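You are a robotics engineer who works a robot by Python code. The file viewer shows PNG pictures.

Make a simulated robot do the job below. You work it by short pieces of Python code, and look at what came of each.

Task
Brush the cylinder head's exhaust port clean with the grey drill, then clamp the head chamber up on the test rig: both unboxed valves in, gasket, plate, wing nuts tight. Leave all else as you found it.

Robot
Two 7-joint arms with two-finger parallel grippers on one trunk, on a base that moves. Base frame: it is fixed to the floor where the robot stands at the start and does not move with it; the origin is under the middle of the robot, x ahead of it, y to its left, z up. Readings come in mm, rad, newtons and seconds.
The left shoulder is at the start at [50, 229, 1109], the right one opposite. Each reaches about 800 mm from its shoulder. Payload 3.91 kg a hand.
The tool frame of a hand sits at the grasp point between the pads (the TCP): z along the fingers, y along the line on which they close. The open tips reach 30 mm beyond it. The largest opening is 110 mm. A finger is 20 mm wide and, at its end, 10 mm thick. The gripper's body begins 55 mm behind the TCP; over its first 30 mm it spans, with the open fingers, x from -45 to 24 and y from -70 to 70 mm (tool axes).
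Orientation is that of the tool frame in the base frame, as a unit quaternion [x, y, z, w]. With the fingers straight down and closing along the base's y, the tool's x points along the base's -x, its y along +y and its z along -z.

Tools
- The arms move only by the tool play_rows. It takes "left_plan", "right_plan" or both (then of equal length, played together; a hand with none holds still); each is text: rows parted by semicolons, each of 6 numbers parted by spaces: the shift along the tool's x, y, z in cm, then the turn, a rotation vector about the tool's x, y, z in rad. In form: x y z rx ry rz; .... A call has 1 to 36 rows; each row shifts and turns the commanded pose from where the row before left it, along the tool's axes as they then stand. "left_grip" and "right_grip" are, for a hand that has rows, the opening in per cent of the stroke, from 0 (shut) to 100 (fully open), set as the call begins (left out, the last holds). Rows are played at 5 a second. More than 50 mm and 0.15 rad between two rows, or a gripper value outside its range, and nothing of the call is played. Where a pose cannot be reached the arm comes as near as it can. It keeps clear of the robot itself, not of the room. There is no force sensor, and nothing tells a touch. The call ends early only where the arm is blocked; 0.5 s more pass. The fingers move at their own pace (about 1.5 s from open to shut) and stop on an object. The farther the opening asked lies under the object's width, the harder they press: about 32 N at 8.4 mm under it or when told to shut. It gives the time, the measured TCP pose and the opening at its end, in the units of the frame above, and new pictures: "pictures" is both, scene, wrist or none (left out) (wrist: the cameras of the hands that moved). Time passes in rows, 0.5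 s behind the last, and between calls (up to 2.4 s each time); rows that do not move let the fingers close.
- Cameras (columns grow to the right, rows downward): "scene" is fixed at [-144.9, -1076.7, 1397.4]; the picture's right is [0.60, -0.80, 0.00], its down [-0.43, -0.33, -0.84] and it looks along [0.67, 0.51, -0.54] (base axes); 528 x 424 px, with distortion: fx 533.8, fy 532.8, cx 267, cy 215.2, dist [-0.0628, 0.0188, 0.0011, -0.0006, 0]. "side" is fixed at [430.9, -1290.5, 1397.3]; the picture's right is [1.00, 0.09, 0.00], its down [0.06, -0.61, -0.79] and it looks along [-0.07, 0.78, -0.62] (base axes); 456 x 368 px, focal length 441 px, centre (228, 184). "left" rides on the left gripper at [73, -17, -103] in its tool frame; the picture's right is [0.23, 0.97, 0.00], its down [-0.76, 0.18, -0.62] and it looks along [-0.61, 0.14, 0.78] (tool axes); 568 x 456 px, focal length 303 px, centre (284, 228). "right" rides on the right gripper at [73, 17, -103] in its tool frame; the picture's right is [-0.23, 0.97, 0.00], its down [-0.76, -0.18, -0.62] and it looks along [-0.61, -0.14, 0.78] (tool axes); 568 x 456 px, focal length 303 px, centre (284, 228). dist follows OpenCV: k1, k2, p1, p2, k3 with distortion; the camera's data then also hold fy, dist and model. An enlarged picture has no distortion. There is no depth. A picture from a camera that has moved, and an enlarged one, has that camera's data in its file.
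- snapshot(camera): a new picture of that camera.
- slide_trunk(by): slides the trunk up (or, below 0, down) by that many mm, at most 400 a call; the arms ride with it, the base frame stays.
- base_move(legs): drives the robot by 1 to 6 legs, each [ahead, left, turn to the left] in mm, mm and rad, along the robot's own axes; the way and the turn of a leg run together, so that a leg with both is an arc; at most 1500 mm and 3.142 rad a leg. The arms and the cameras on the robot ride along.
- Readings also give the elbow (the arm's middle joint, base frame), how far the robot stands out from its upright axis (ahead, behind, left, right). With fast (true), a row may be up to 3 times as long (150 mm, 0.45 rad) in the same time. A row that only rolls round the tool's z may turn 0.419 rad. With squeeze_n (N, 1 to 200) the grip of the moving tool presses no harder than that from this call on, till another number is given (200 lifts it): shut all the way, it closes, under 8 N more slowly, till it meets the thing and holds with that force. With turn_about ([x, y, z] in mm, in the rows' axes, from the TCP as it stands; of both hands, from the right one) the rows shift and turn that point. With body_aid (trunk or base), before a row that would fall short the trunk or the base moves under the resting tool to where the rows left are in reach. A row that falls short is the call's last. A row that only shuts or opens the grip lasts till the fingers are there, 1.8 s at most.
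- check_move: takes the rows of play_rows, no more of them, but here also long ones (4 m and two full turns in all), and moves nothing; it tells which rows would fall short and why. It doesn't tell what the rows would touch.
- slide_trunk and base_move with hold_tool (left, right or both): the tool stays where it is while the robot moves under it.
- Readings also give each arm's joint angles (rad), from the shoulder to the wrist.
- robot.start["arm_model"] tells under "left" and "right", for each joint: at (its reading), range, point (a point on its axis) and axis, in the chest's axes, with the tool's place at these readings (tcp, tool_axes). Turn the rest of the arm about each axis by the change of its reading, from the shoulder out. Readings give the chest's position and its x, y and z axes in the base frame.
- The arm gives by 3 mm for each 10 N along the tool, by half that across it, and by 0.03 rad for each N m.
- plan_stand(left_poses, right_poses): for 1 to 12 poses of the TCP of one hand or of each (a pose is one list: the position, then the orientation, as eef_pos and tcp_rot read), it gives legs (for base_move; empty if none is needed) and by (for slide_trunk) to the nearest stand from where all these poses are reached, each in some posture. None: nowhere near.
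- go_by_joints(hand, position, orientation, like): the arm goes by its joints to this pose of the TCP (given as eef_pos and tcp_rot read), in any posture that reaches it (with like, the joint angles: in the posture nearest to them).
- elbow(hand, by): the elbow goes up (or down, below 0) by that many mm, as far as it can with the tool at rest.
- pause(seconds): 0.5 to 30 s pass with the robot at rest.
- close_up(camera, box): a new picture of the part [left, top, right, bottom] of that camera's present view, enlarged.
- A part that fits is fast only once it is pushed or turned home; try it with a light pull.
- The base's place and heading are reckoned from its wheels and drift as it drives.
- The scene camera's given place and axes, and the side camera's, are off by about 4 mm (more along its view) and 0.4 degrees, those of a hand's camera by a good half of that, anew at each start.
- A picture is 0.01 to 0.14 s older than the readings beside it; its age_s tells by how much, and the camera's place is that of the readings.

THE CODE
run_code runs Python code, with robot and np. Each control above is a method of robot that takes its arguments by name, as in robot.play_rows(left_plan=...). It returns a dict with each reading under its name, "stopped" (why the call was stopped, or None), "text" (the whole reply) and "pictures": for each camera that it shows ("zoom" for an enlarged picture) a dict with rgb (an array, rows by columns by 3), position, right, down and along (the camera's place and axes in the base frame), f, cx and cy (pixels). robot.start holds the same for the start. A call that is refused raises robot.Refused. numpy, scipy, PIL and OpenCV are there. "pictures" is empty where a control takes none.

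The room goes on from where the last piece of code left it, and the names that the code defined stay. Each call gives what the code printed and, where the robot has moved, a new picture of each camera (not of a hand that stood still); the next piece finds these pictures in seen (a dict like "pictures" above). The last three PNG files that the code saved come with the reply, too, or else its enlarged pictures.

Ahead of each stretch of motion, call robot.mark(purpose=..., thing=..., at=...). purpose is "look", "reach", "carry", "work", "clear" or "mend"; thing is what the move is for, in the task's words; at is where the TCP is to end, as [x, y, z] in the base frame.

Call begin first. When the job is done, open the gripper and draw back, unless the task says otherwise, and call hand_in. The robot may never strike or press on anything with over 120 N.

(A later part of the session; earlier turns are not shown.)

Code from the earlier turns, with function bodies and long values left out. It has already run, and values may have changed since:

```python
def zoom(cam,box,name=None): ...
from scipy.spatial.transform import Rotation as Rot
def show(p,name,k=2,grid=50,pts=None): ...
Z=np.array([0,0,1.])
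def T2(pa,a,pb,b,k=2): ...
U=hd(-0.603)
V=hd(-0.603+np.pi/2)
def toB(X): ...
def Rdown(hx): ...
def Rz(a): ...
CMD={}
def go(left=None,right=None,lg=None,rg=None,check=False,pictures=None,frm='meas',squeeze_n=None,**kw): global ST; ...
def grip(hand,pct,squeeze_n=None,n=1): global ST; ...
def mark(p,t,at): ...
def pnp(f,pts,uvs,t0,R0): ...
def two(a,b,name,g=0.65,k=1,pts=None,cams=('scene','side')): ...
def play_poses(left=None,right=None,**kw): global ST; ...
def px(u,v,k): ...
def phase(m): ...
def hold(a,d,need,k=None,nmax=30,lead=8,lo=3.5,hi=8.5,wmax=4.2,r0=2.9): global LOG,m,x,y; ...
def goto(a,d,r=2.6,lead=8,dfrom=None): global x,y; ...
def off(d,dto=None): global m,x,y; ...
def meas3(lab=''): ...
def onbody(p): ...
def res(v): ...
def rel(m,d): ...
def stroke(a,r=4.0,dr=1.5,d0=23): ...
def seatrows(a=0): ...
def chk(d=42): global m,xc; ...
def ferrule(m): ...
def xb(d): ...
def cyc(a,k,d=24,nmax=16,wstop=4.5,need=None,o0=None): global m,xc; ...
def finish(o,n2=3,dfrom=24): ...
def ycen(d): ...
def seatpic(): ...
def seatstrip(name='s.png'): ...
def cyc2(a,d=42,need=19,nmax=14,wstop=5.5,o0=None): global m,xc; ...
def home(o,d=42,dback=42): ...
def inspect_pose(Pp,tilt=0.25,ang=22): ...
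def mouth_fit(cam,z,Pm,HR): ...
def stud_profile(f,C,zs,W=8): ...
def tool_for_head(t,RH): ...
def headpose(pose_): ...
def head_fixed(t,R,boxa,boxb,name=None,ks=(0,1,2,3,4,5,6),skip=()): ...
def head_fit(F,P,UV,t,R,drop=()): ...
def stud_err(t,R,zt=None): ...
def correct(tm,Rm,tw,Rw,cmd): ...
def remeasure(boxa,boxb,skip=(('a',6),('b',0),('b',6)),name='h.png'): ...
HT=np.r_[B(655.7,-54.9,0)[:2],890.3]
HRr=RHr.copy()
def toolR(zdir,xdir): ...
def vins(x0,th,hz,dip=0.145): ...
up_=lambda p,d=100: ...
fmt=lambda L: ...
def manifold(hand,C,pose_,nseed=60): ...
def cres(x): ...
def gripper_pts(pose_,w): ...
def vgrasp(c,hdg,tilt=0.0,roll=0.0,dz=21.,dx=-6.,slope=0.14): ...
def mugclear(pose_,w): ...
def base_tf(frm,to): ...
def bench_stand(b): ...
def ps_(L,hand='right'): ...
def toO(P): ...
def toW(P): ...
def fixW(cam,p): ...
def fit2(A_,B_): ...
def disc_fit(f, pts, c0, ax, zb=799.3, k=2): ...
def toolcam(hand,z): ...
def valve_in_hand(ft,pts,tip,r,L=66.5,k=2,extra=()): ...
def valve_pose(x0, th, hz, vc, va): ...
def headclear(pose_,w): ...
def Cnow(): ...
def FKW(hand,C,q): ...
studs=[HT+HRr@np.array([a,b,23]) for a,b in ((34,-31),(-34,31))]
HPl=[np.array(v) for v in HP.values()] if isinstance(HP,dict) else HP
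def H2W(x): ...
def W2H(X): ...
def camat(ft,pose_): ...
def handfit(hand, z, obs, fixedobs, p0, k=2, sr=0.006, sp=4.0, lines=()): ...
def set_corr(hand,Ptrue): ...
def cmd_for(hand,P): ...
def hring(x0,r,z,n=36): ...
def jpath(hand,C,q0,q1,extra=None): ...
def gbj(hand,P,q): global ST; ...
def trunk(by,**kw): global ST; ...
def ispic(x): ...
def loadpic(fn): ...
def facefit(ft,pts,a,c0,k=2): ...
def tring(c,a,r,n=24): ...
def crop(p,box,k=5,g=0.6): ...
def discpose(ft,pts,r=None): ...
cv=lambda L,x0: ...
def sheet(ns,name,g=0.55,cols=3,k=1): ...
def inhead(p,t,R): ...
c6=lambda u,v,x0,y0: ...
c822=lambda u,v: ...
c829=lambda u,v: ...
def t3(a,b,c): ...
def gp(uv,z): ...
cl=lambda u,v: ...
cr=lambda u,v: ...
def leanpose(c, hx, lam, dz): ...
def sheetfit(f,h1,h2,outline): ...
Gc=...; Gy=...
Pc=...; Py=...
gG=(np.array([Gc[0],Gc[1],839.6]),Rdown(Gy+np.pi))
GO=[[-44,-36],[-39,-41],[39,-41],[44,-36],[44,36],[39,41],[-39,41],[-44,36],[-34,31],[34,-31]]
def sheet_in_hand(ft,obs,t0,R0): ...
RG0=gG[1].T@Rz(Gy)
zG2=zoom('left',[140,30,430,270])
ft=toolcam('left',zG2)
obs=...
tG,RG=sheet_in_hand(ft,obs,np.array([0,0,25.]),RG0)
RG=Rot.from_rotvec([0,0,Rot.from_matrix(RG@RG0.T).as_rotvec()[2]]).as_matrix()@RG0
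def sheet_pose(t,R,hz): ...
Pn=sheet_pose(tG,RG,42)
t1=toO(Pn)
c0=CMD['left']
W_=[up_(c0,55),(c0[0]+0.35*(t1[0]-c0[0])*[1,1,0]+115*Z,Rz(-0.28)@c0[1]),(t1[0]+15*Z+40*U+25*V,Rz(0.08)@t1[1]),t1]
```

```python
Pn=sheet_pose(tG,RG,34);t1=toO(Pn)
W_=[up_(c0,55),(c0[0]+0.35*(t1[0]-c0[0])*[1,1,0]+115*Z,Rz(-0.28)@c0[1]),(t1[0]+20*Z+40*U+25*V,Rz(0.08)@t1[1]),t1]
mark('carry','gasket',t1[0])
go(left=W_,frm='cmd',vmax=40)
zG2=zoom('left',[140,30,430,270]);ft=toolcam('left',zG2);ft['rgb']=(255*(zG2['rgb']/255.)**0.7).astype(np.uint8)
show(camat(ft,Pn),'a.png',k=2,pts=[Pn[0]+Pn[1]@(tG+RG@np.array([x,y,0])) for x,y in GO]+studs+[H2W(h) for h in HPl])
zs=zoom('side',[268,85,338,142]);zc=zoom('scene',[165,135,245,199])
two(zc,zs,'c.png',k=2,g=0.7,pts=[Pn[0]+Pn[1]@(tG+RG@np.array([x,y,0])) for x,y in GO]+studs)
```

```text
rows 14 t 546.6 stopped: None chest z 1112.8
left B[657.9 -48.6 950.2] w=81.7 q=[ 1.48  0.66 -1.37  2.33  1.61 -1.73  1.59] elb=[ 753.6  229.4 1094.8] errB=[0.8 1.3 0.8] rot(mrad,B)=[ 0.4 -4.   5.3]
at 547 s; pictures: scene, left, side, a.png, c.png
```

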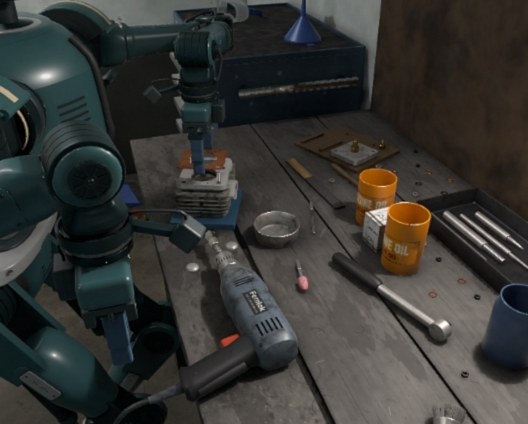

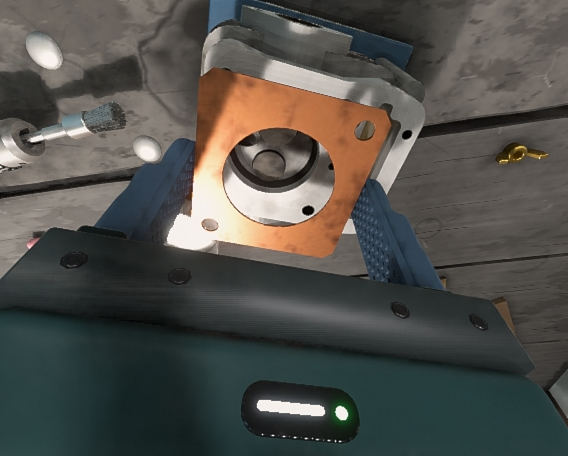

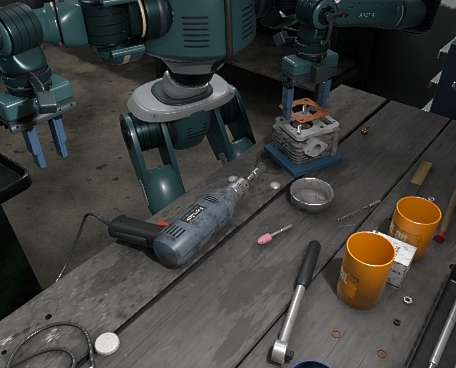

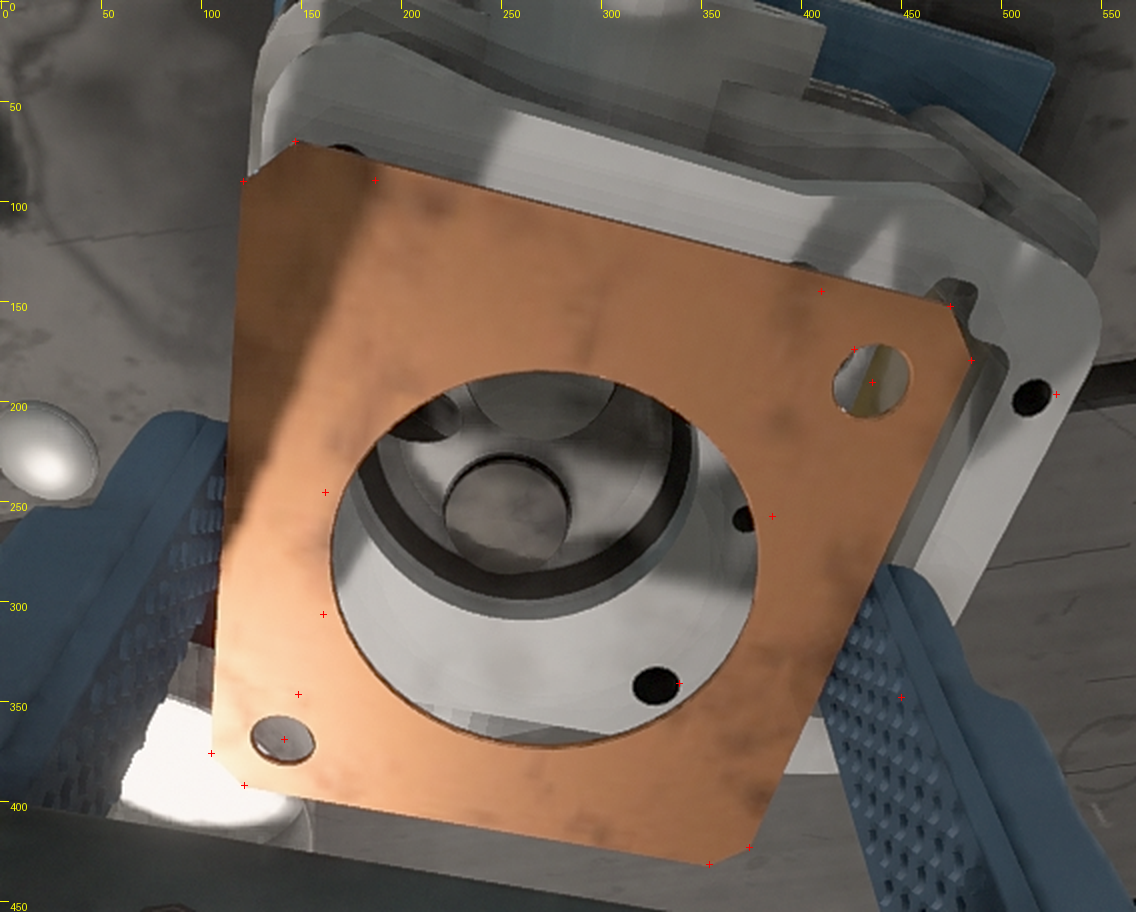

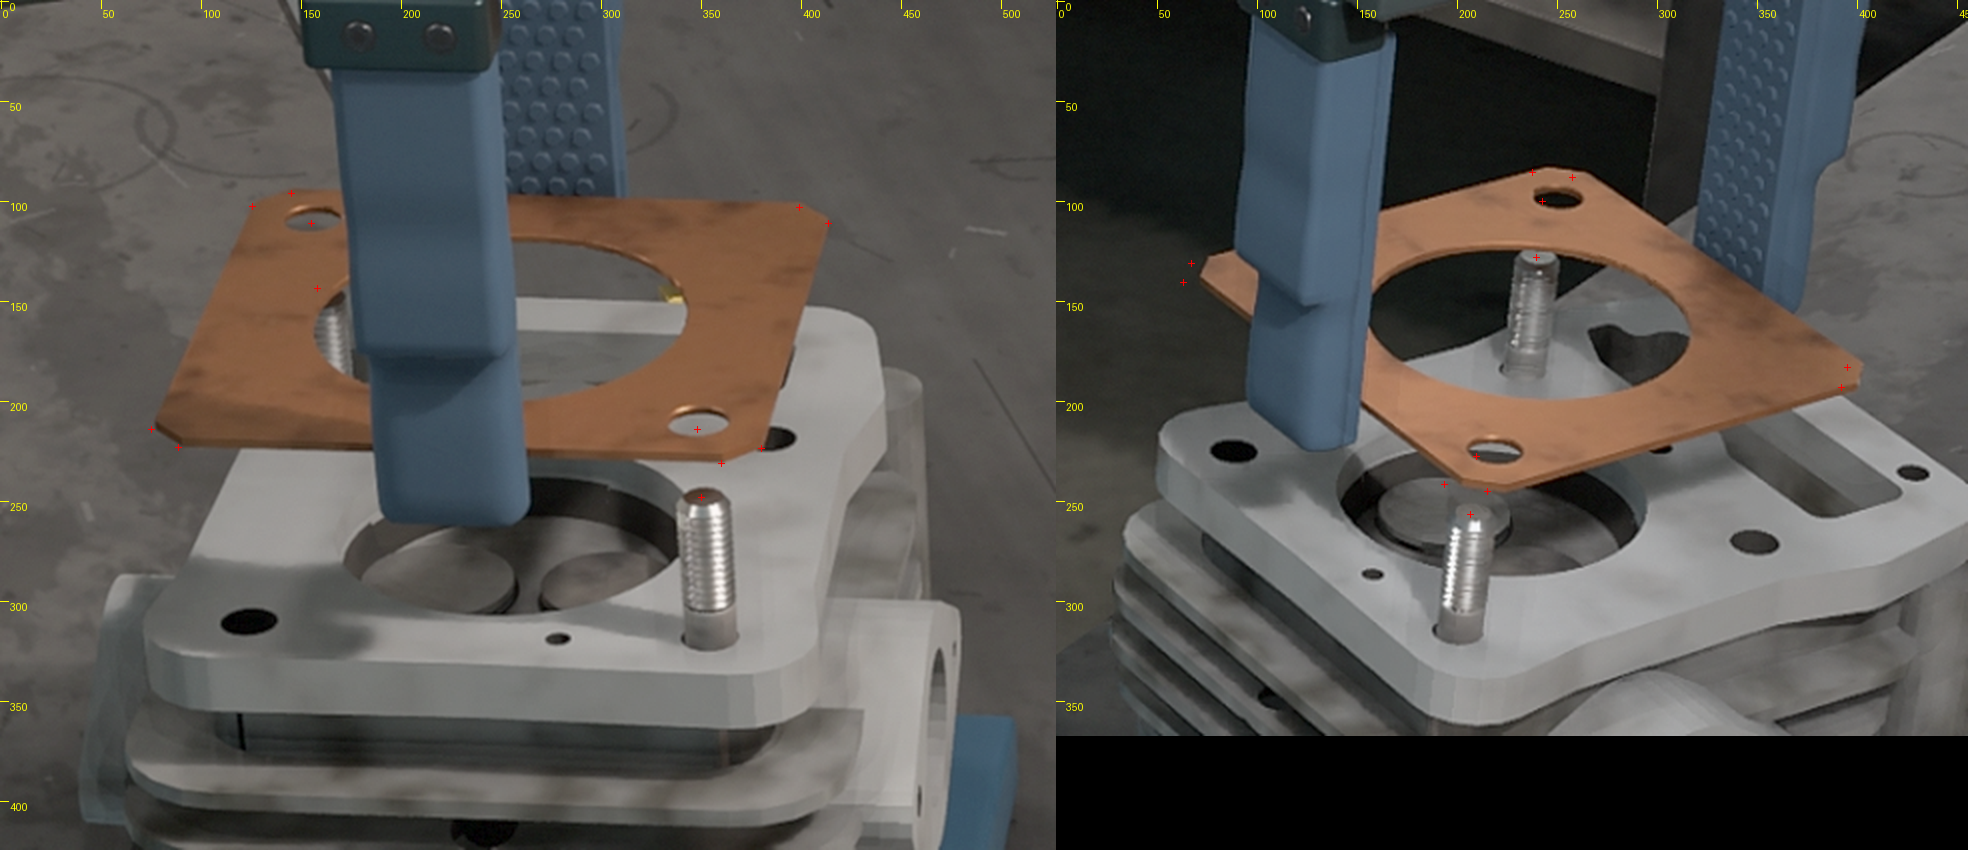

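```python
fc=fixW('scene',zc);fs=fixW('side',zs);gT=lambda x,y:tG+RG@np.array([x,y,0])
fo=[(fc,gT(-34,31),(314,218)),(fc,gT(34,-31),(698,421)),(fs,gT(-34,31),(1558-1056,197)),(fs,gT(34,-31),(1495-1056,449)),(fs,gT(-39,-41),(1200-1056,276)),(fs,gT(44,36),(1857-1056,383)),(fc,gT(44,36),(828,217)),(fc,gT(-44,-36),(156,424))]
obs=[(H2W([-28.1,69.9,0]),(1031,398)),(H2W([34,31,0]),(656,686)),(H2W([-0.1,35.9,0]),(746,519))]
Pt=handfit('left',zG2,obs,fo,Pn,sr=0.01,sp=5)
print([W2H(Pt[0]+Pt[1]@gT(*xy)).round(2).tolist() for xy in ((-34,31),(34,-31))])
s2,r=T2(fc,(704,497),fs,(1474-1056,511));print('stud2',W2H(s2).round(2),r)
set_corr('left',Pt)
Pn=sheet_pose(tG,RG,7);Pn=(Pn[0]+HRr@np.array([0.25,0,0]),Pn[1]);t1=cmd_for('left',Pn)
mark('carry','gasket',t1[0])
P=[up_(t1,d) for d in (24,21,18,15,12,8,4,1.2,0)]
play_poses(left=P)
zs=zoom('side',[268,90,338,147]);zc=zoom('scene',[165,140,245,204])
two(zc,zs,'c.png',k=2,g=0.7,pts=[Pn[0]+Pn[1]@gT(x,y) for x,y in GO]+studs)
```

```text
d(head) [-0.7, 4.23, -0.83] rot mrad [-4.1, 0.8, 3.7] res [0.1, -0.4, -0.2, -0.1, 0.4, -0.6, -1.4, -0.7, -0.4, -0.6, -0.4, 1.0, 0.1, 1.5, -0.0, 1.2, 0.5, 0.7, -0.8, -0.4, -1.1, -1.7, 0.6, 0.6, -0.2, -0.2, 0.4, 0.4]
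[[-34.84, 35.0, 33.07], [33.39, -26.74, 33.27]]
stud2 [ 34.3 -30.6  23.2] [0.4, 0.4]
t 548.6 stopped: None
left B[657.3 -51.4 924.3] w=81.7 q=[ 1.42  0.65 -1.42  2.32  1.52 -1.7   1.58] elb=[ 755.4  229.8 1077.4] errB=[1.  2.8 1. ] rot(mrad,B)=[-1.5  2.5  2.8]
right B[ 464.  -542.   999.4] w=30.0 q=[ 1.6   1.81 -1.31  2.25 -1.39  1.8   0.17] elb=[ 174.6 -566.7 1116.4] errB=[-0.   0.2  0.3] rot(mrad,B)=[0. 0. 0.]
at 549 s; pictures: scene, left, side, c.png
```

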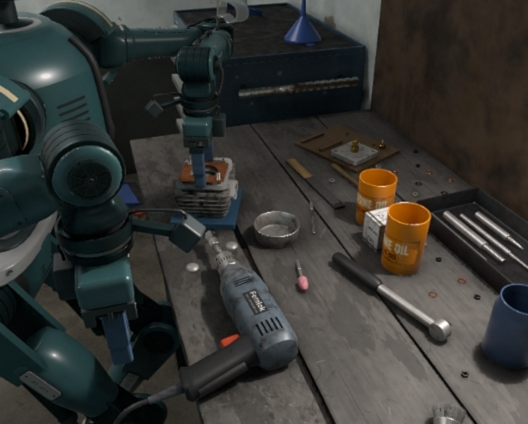

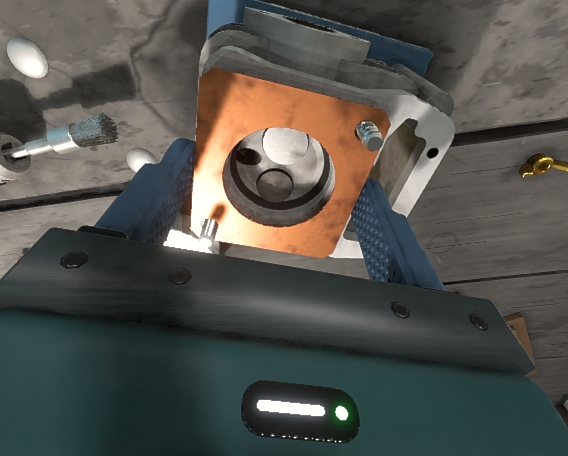

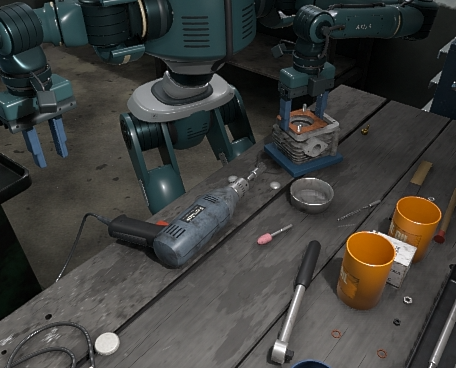

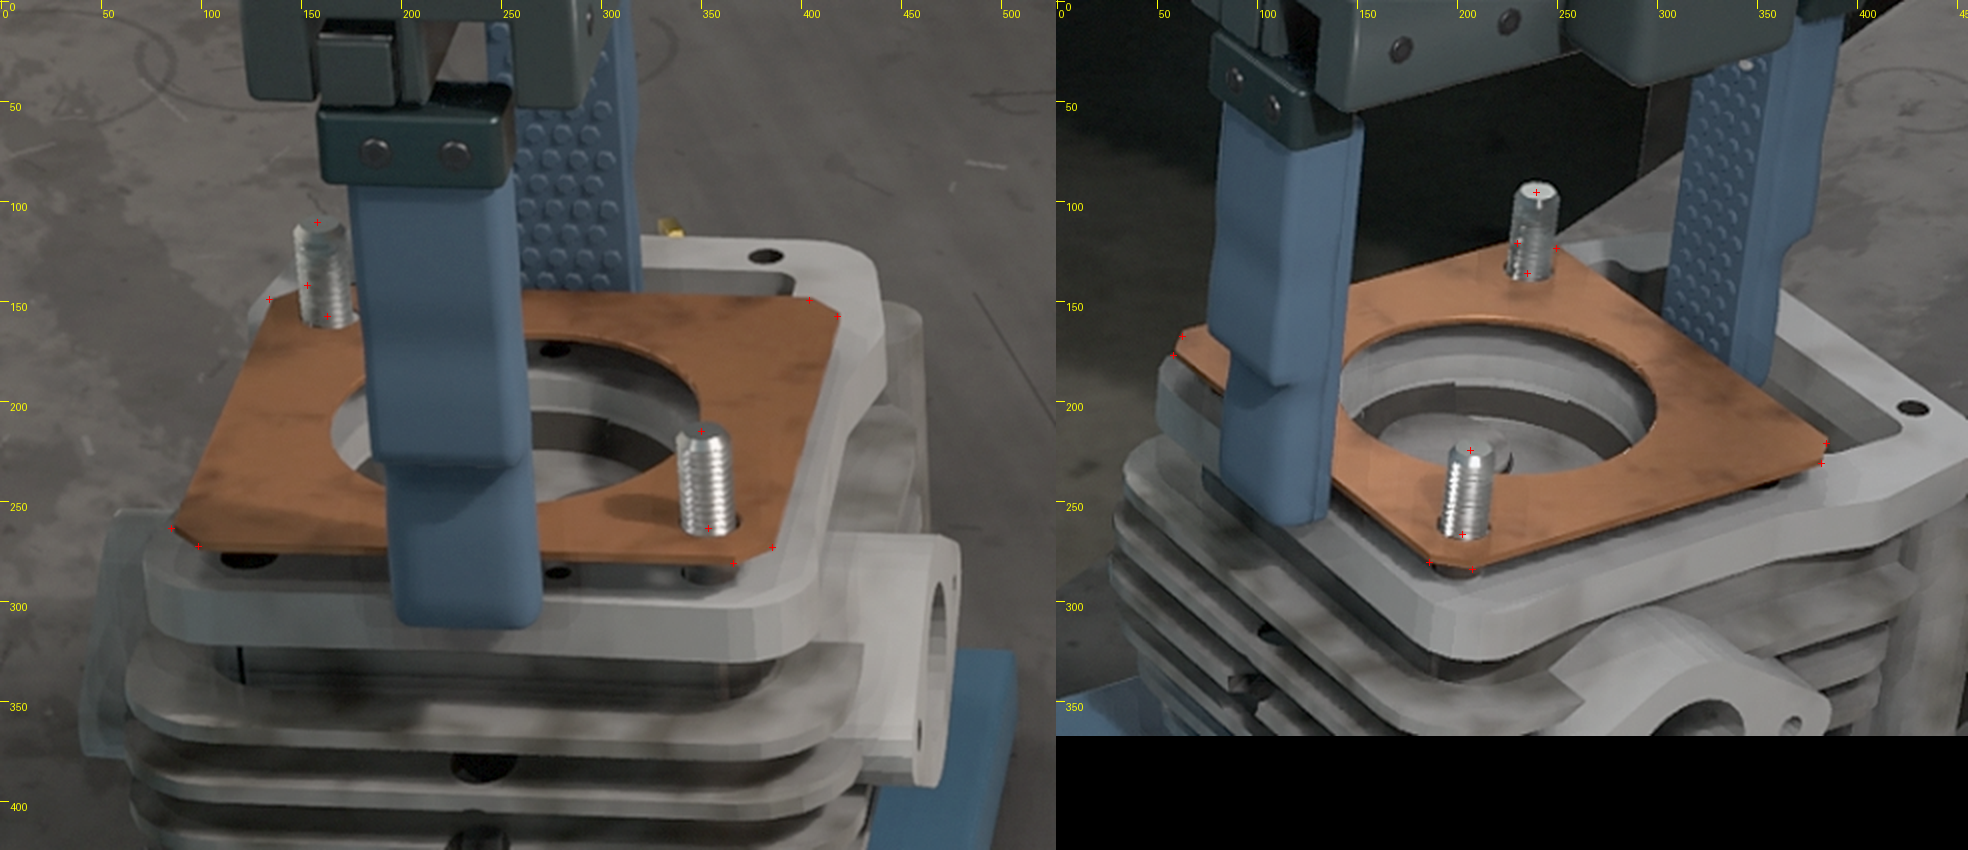

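```python
mark('clear','gasket',CMD['left'][0])
grip('left',87)
lam=0.07
Rp=Rdown(Py+np.pi)@Rot.from_rotvec([0,-lam,0]).as_matrix()
gP=(Pc-Rp[:,2]*21.3,Rp);c0=CMD['left']
hovP=up_(gP,16)
mark('reach','plate',gP[0])
W_=[up_(c0,45),(c0[0]+(gP[0]-c0[0])*[.45,.45,0]+45*Z,Rz(0.4)@c0[1]),up_(gP,70),hovP]
go(left=W_,frm='cmd',vmax=42,blend=30)
zP2=zoom('left',[140,30,430,270]);ft=toolcam('left',zP2);ft['rgb']=(255*(zP2['rgb']/255.)**0.8).astype(np.uint8)
show(ft,'a.png',k=2,pts=[hovP[1].T@(Pc+Rz(Py)@np.array([x,y,0])-hovP[0]) for x,y in GO])
zs=zoom('side',[268,90,338,147]);zc=zoom('scene',[165,140,245,204])
two(zc,zs,'c.png',k=2,g=0.7,pts=[H2W([x,y,1.5]) for x,y in GO]+studs)
```

```text
stopped: None
left B[656.9 -55.2 924.1] w=95.5 q=[ 1.42  0.65 -1.42  2.32  1.52 -1.7   1.58] elb=[ 752.9  227.  1078.5] errB=[ 0.6 -1.   0.8] rot(mrad,B)=[-1.5  2.5  2.8]
rows 14 t 552.4 stopped: None chest z 1116.7
left B[1051.6   77.2  858.1] w=95.6 q=[ 1.38  0.5  -1.35  0.65  1.31 -1.47  0.87] elb=[ 760.4  185.5 1069.8] errB=[ 0.5 -0.7 -1.4] rot(mrad,B)=[-1.2 -1.   2.1]
at 552 s; pictures: scene, left, side, a.png, c.png
```

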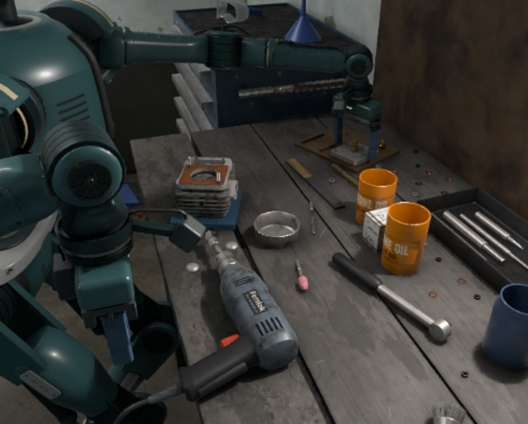

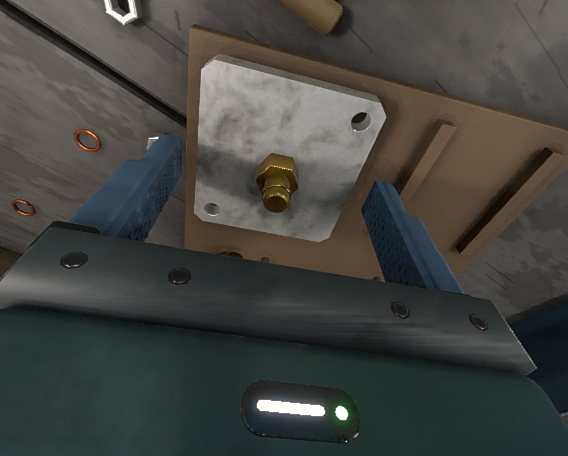

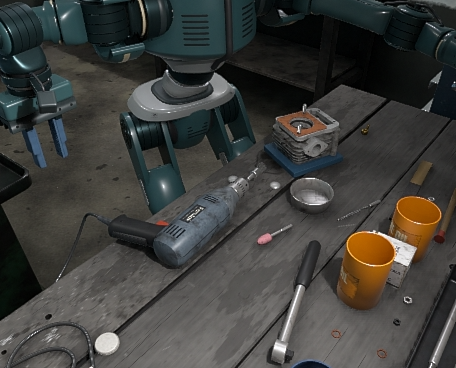

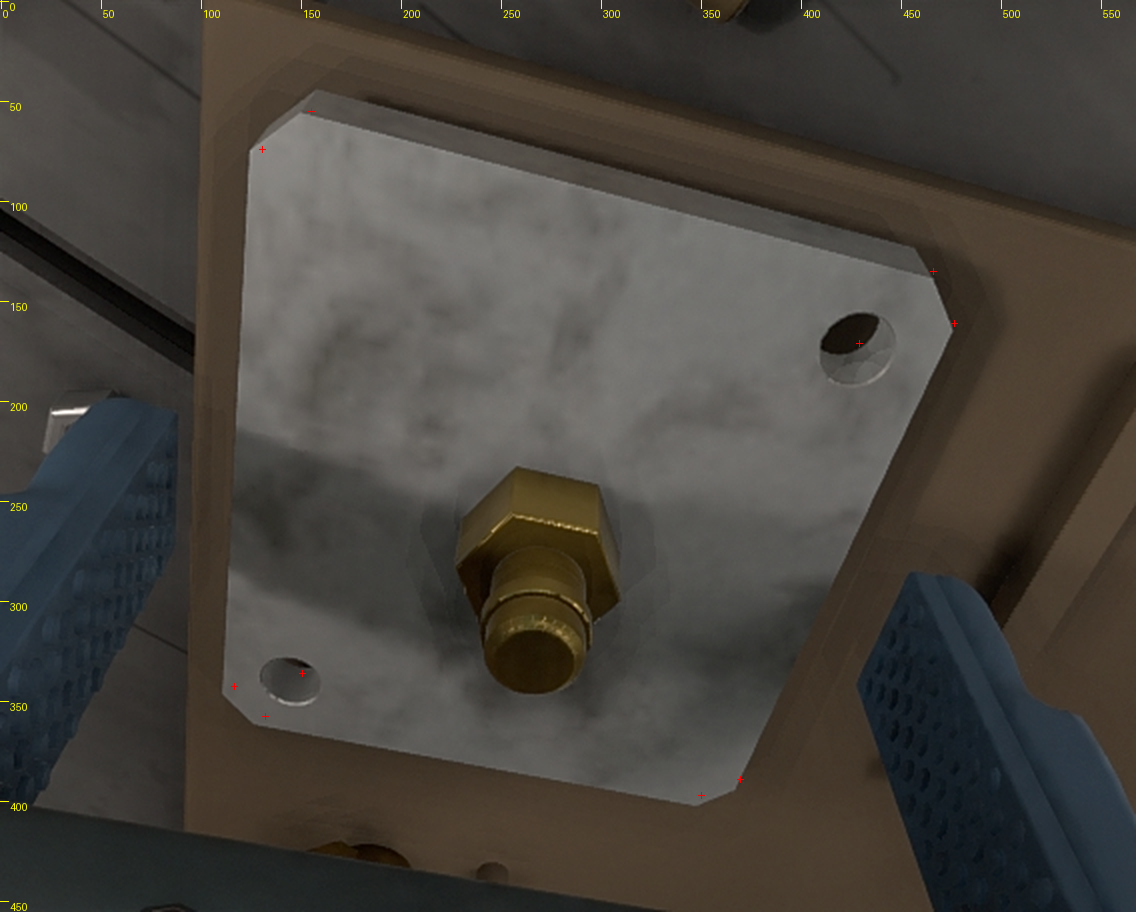

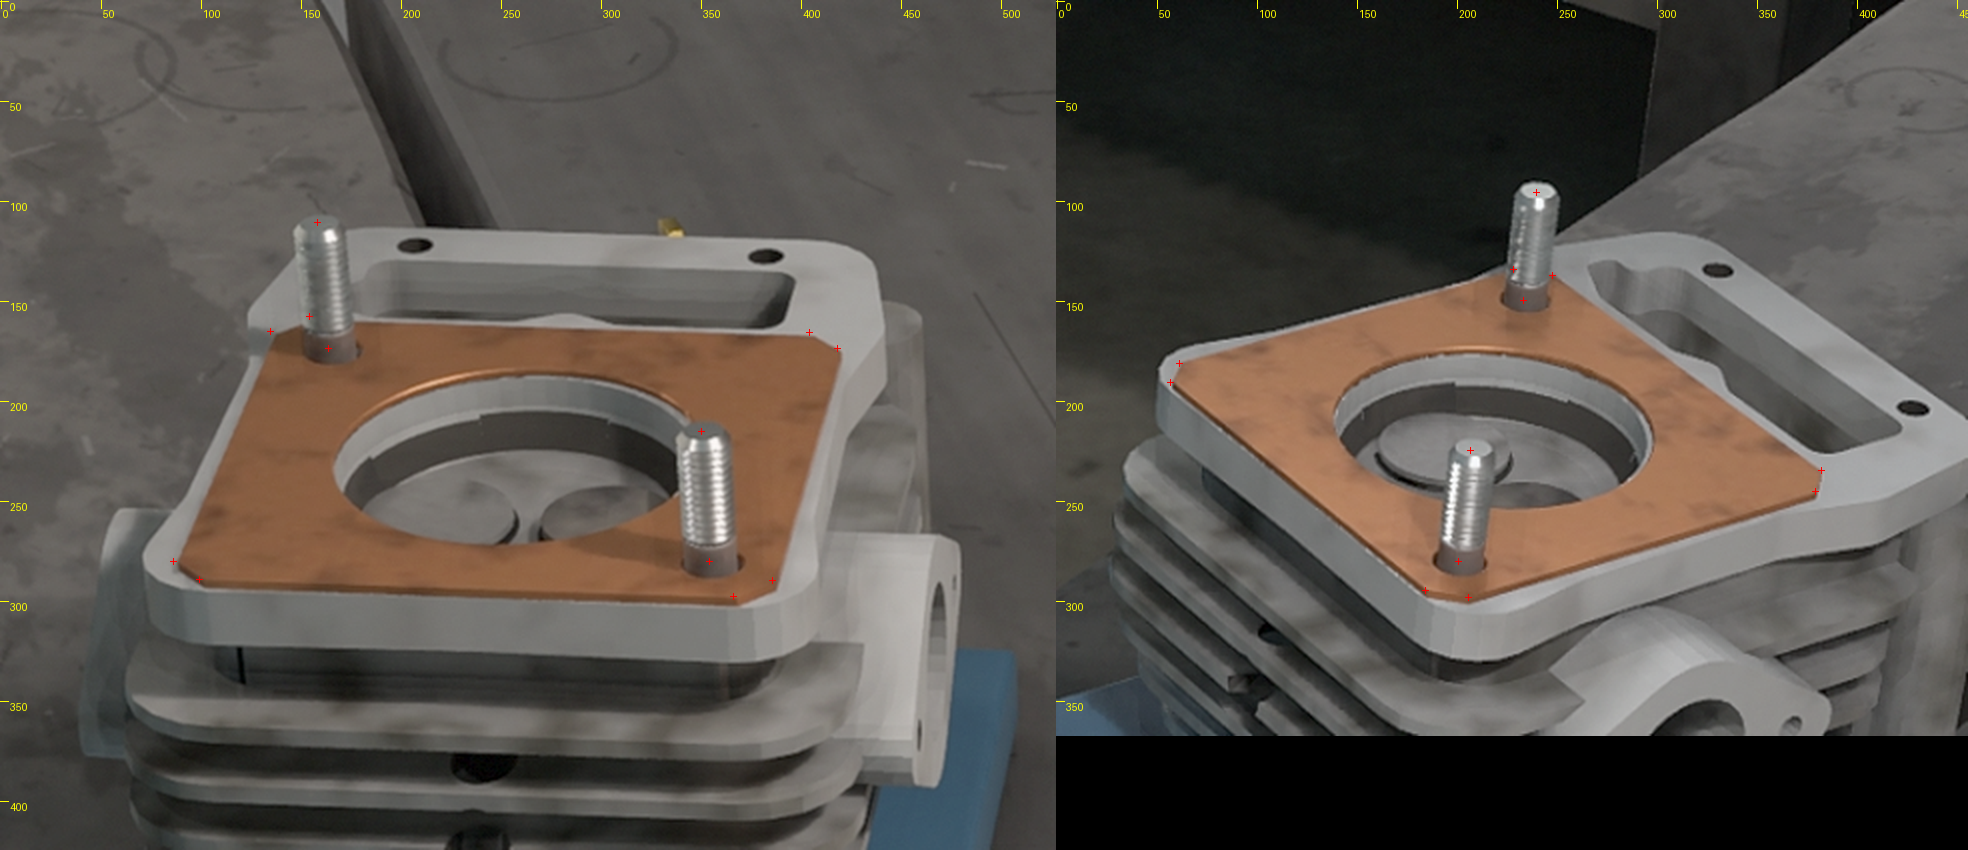

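```python
RP0=hovP[1].T@Rz(Py)
obs=[((-44,-36),(302,113)),((-39,-41),(250,151)),((39,-41),(222,692)),((44,-36),(254,723)),((44,36),(697,805)),((39,41),(736,790)),((-39,41),(953,330)),((-44,36),(934,278)),((-34,31),(857,349)),((34,-31),(290,681))]
tP,RP=sheet_in_hand(ft,obs,np.array([0,0,37.]),RP0)
Pc2=hovP[0]+hovP[1]@tP;print(toB(Pc2-Pc))
gP=(Pc2-Rp[:,2]*21.3,Rp)
go(left=[gP],frm='cmd',vmax=10)
grip('left',0,squeeze_n=28)
zP2=zoom('left',[140,30,430,285]);ft=toolcam('left',zP2);ft['rgb']=(255*(zP2['rgb']/255.)**0.8).astype(np.uint8)
show(ft,'a.png',k=2,pts=[np.array([0,0,21.3])+RP0@np.array([x,y,0]) for x,y in GO])
```

```text
centre [1.17, -0.89, 34.61] rot mrad [-0.1, -0.4, 4.9] rms 0.43
[ 0.1 -0.9  2.6]
rows 3 t 553.3 stopped: None chest z 1116.7
left B[1050.7   76.7  845.9] w=95.6 q=[ 1.36  0.49 -1.35  0.63  1.31 -1.45  0.86] elb=[ 761.5  181.3 1062.4] errB=[-0.6 -0.3 -0.2] rot(mrad,B)=[-1.2 -1.   2.1]
stopped: None
left B[1050.7   76.5  846. ] w=81.5 q=[ 1.36  0.49 -1.35  0.63  1.31 -1.45  0.86] elb=[ 761.5  181.3 1062.4] errB=[-0.5 -0.5 -0.1] rot(mrad,B)=[-1.2 -1.   2.1]
at 554 s; pictures: scene, left, side, a.png
```

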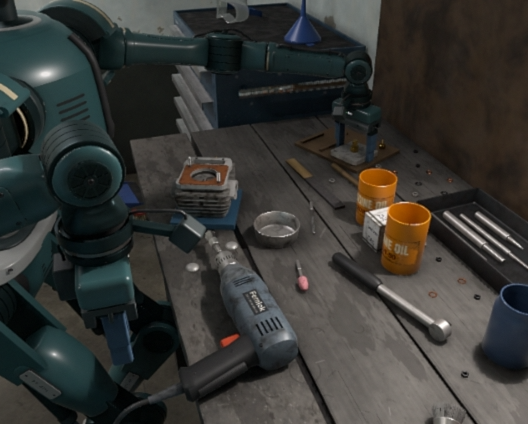

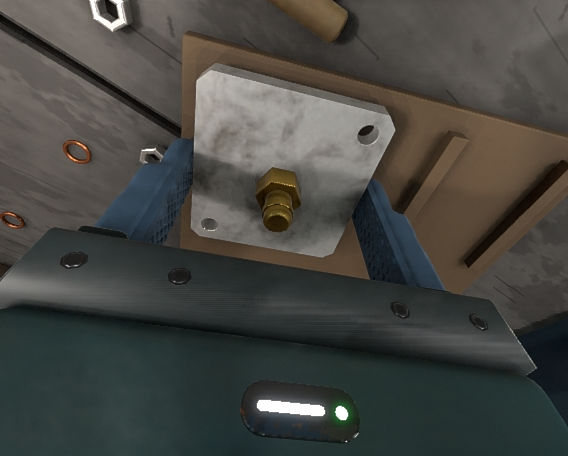

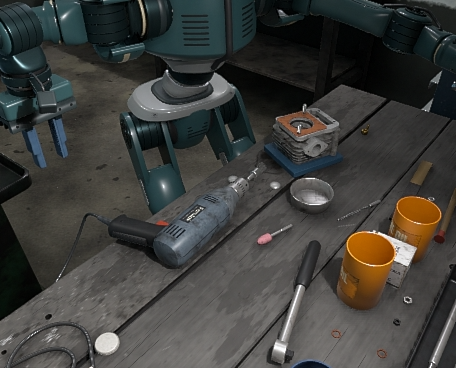

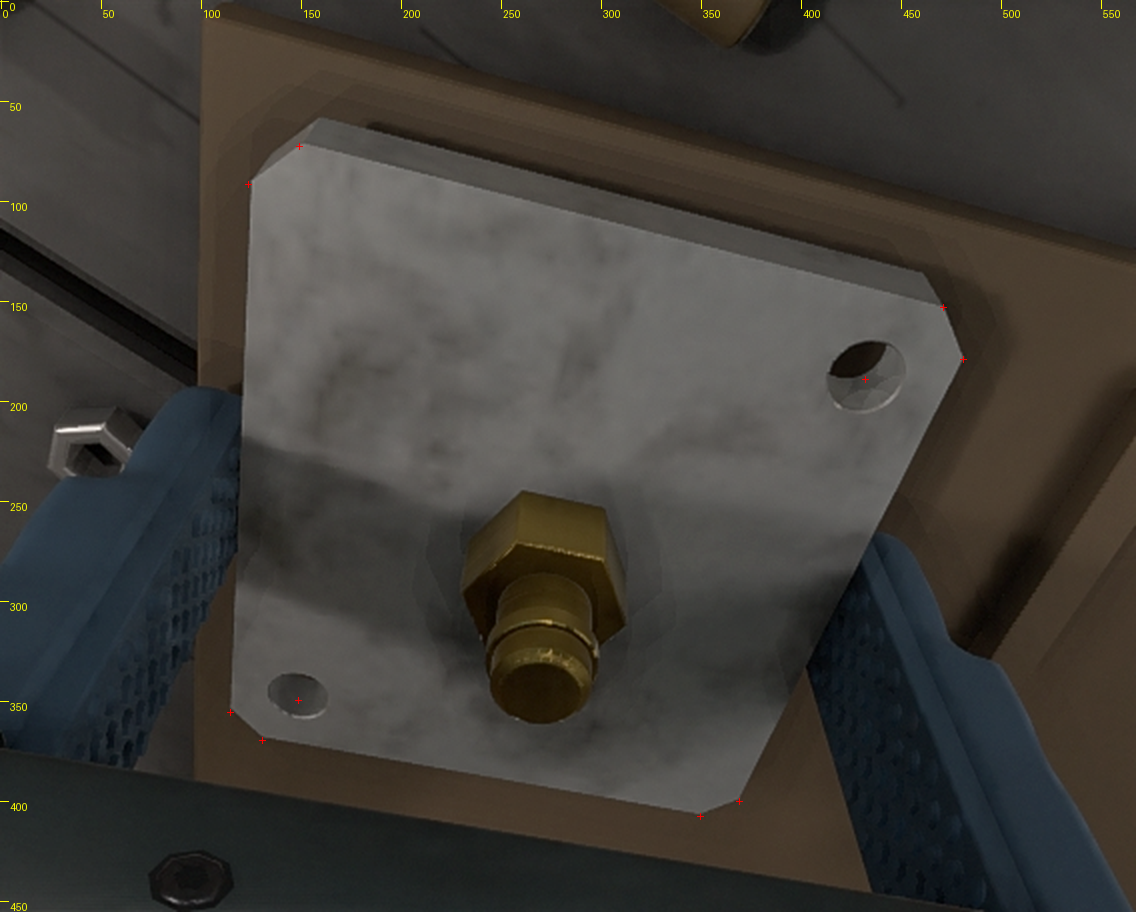

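```python
obs=[((-44,-36),(302,143)),((-39,-41),(252,181)),((39,-41),(231,709)),((44,-36),(262,737)),((44,36),(701,813)),((39,41),(739,799)),((-39,41),(962,358)),((-44,36),(943,307)),((-34,31),(866,376)),((34,-31),(298,695))]
tP,RP=sheet_in_hand(ft,obs,np.array([0,0,21.]),RP0)
OD=[np.eye(3),1.3*U+2.7*V]
Pn=sheet_pose(tP,RP,42);t1=toO(Pn);c0=CMD['left']
W_=[up_(c0,50),(c0[0]+0.35*(t1[0]-c0[0])*[1,1,0]+110*Z,Rz(-0.28)@c0[1]),(t1[0]+20*Z+40*U+15*V,Rz(0.08)@t1[1]),t1]
r=go(left=W_+[toO(sheet_pose(tP,RP,11))],frm='cmd',check=True)
if 'every row' in r['text']:
    mark('carry','plate',t1[0])
    go(left=W_,frm='cmd',vmax=38)
    zP2=zoom('left',[140,30,460,285]);ft=toolcam('left',zP2);ft['rgb']=(255*(zP2['rgb']/255.)**0.9).astype(np.uint8)
    pT=lambda x,y,z=0:tP+RP@np.array([x,y,z])
    show(camat(ft,Pn),'a.png',k=2,pts=[Pn[0]+Pn[1]@pT(x,y) for x,y in GO]+[H2W(h) for h in HPl[5:7]])
    zs=zoom('side',[268,80,338,137]);zc=zoom('scene',[165,130,245,194])
    two(zc,zs,'c.png',k=2,g=0.7,pts=[Pn[0]+Pn[1]@pT(x,y) for x,y in GO]+studs)
```

```text
centre [0.06, 0.11, 21.97] rot mrad [-0.7, -1.1, 2.5] rms 0.36
14 rows: every row is in reach
rows 14 t 557.5 stopped: None chest z 1108.3
left B[656.7 -52.  953.5] w=81.4 q=[ 1.5   0.65 -1.36  2.36  1.58 -1.74  1.63] elb=[ 758.1  227.1 1095.4] errB=[ 1.1 -0.3 -0.7] rot(mrad,B)=[ 3.5 -1.3  1.6]
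at 558 s; pictures: scene, left, side, a.png, c.png
```

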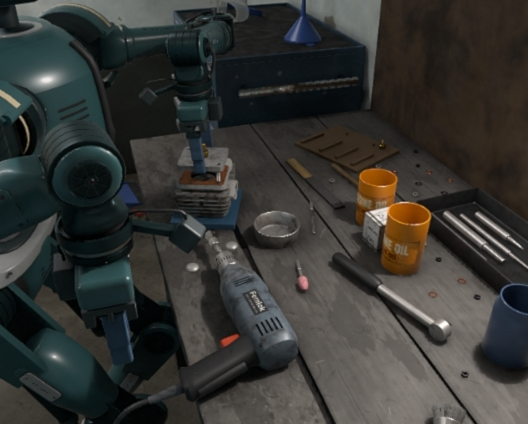

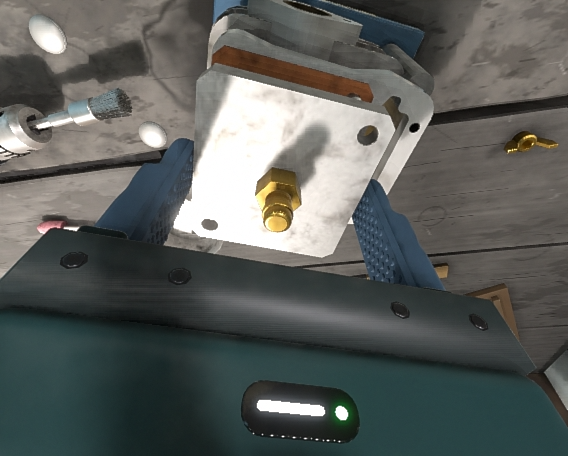

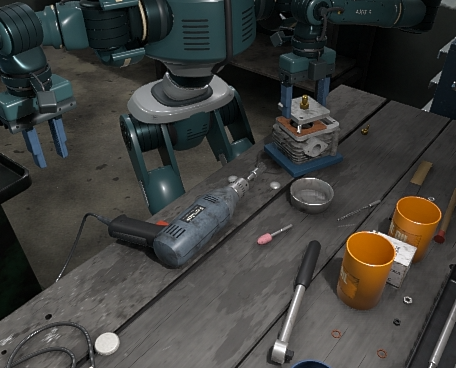

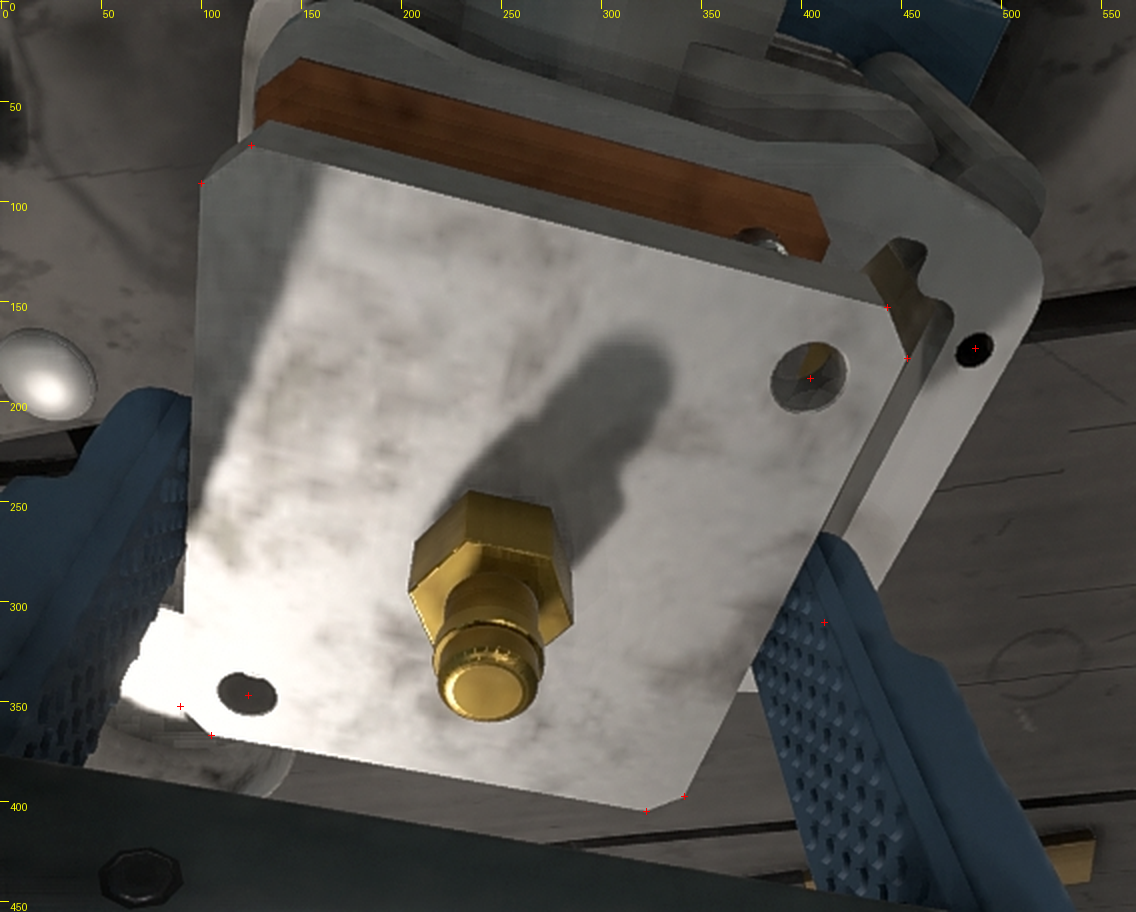

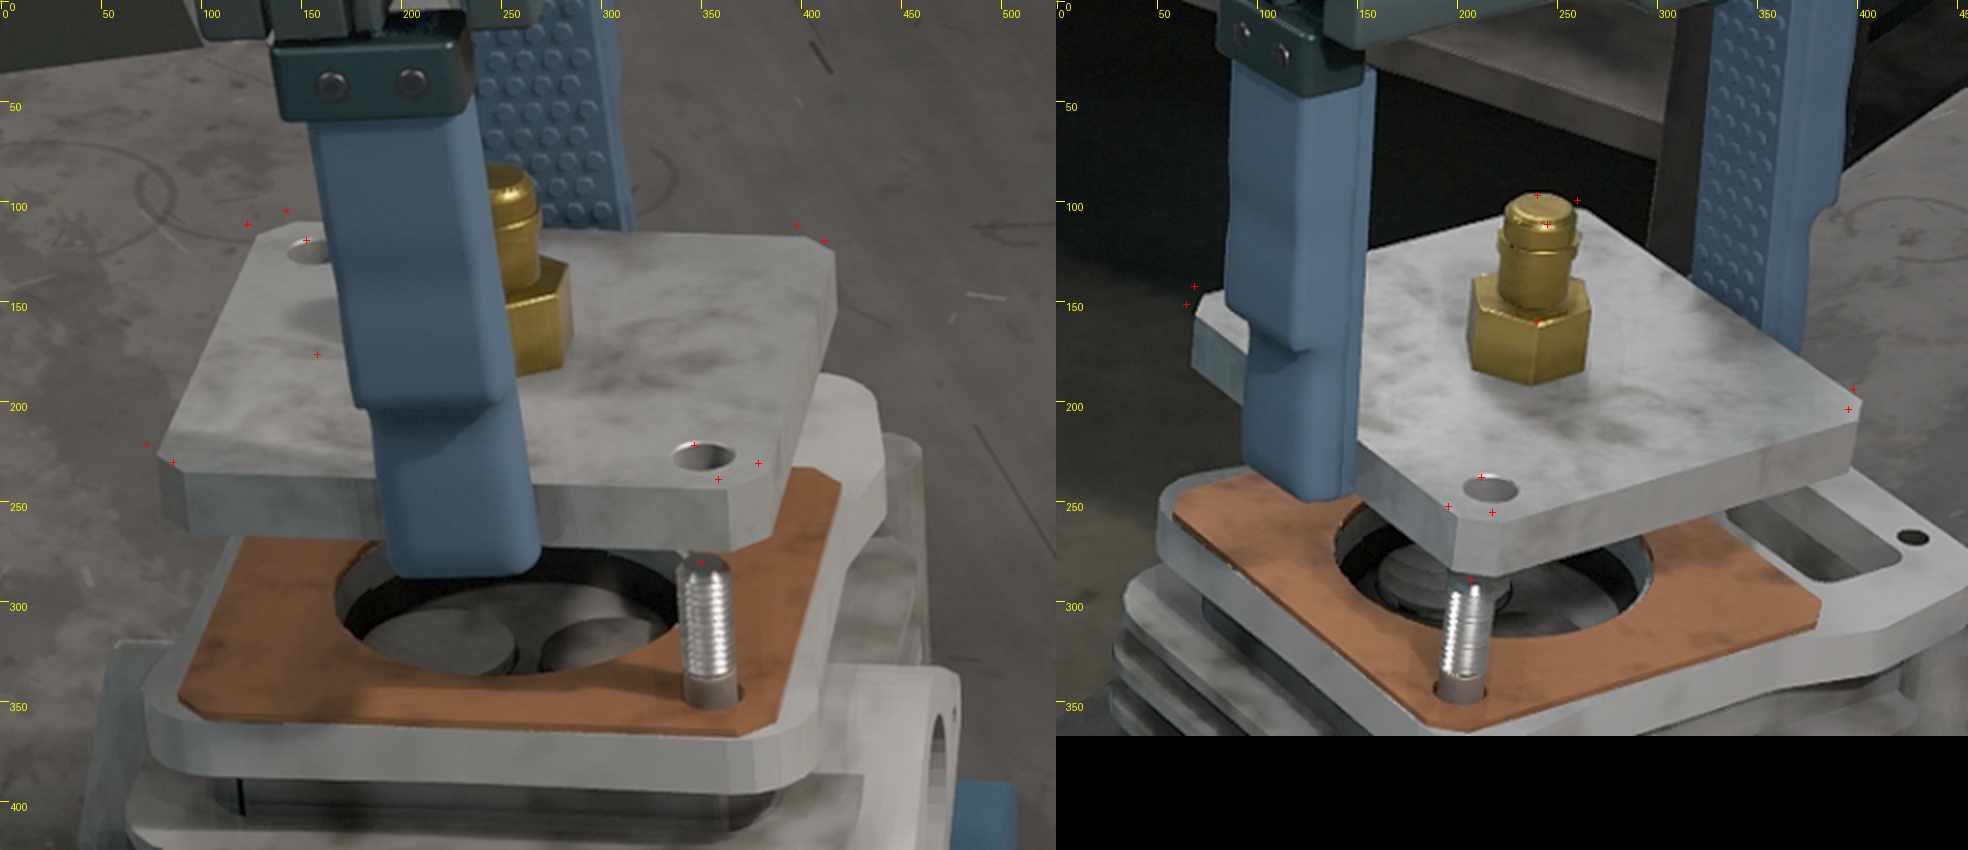

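```python
fc=fixW('scene',zc);fs=fixW('side',zs)
fo=[(fc,pT(-34,31),(316,251)),(fc,pT(34,-31),(703,456)),(fs,pT(34,-31),(1491-1056,488)),(fs,pT(-39,-41),(1195-1056,315)),(fs,pT(44,36),(1859-1056,420)),(fs,pT(39,41),(1861-1056,400)),(fs,pT(39,-41),(1457-1056,516)),(fs,pT(44,-36),(1501-1056,522)),(fc,pT(44,36),(836,252)),(fc,pT(-44,-36),(158,455)),(fc,pT(-39,-41),(184,472)),(fc,pT(39,-41),(727,489)),(fc,pT(-44,36),(256,236))]
obs=[(H2W([-28.1,69.9,0]),(974,349))]
Pt=handfit('left',zP2,obs,fo,Pn,sr=0.01,sp=5)
print([W2H(Pt[0]+Pt[1]@pT(*xy,-10)).round(2).tolist() for xy in ((-34,31),(34,-31))])
set_corr('left',Pt)
Pn=sheet_pose(tP,RP,11.8);Pn=(Pn[0]+HRr@np.array([0.4,0.1,0]),Pn[1]);t1=cmd_for('left',Pn)
mark('carry','plate',t1[0])
play_poses(left=[up_(t1,d) for d in (26.5,24.5,22,19.5,16.5,13,9,5.5,2.5,0.8,0)])
zs=zoom('side',[268,90,338,147]);zc=zoom('scene',[165,140,245,204])
two(zc,zs,'c.png',k=2,g=0.7,pts=[Pn[0]+Pn[1]@pT(x,y) for x,y in GO]+studs)
```

```text
d(head) [0.84, 1.55, -2.3] rot mrad [-2.6, -1.9, 1.1] res [0.4, -0.6, -0.4, -0.1, -0.3, -1.1, -0.0, 0.6, -0.1, 0.8, -1.1, 0.7, 0.4, 0.9, 0.6, 0.6, 0.3, 0.8, -1.3, -1.0, -0.9, -0.2, -0.4, -0.1, 0.0, -0.8, 0.0, -0.6, 0.4, 0.0, -0.5, -0.3, 0.1, 0.1]
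[[-33.13, 32.43, 29.56], [34.94, -29.49, 29.84]]
t 560.0 stopped: None
left B[655.2 -52.5 926.4] w=81.4 q=[ 1.45  0.65 -1.42  2.37  1.49 -1.7   1.63] elb=[ 753.7  228.2 1078.8] errB=[0.6 0.4 0.1] rot(mrad,B)=[-1.6 -2.3  4.4]
right B[ 464.  -542.2  999.1] w=30.0 q=[ 1.59  1.8  -1.27  2.25 -1.38  1.82  0.17] elb=[ 174.4 -570.8 1114.1] errB=[0. 0. 0.] rot(mrad,B)=[0. 0. 0.]
at 560 s; pictures: scene, left, side, c.png
```

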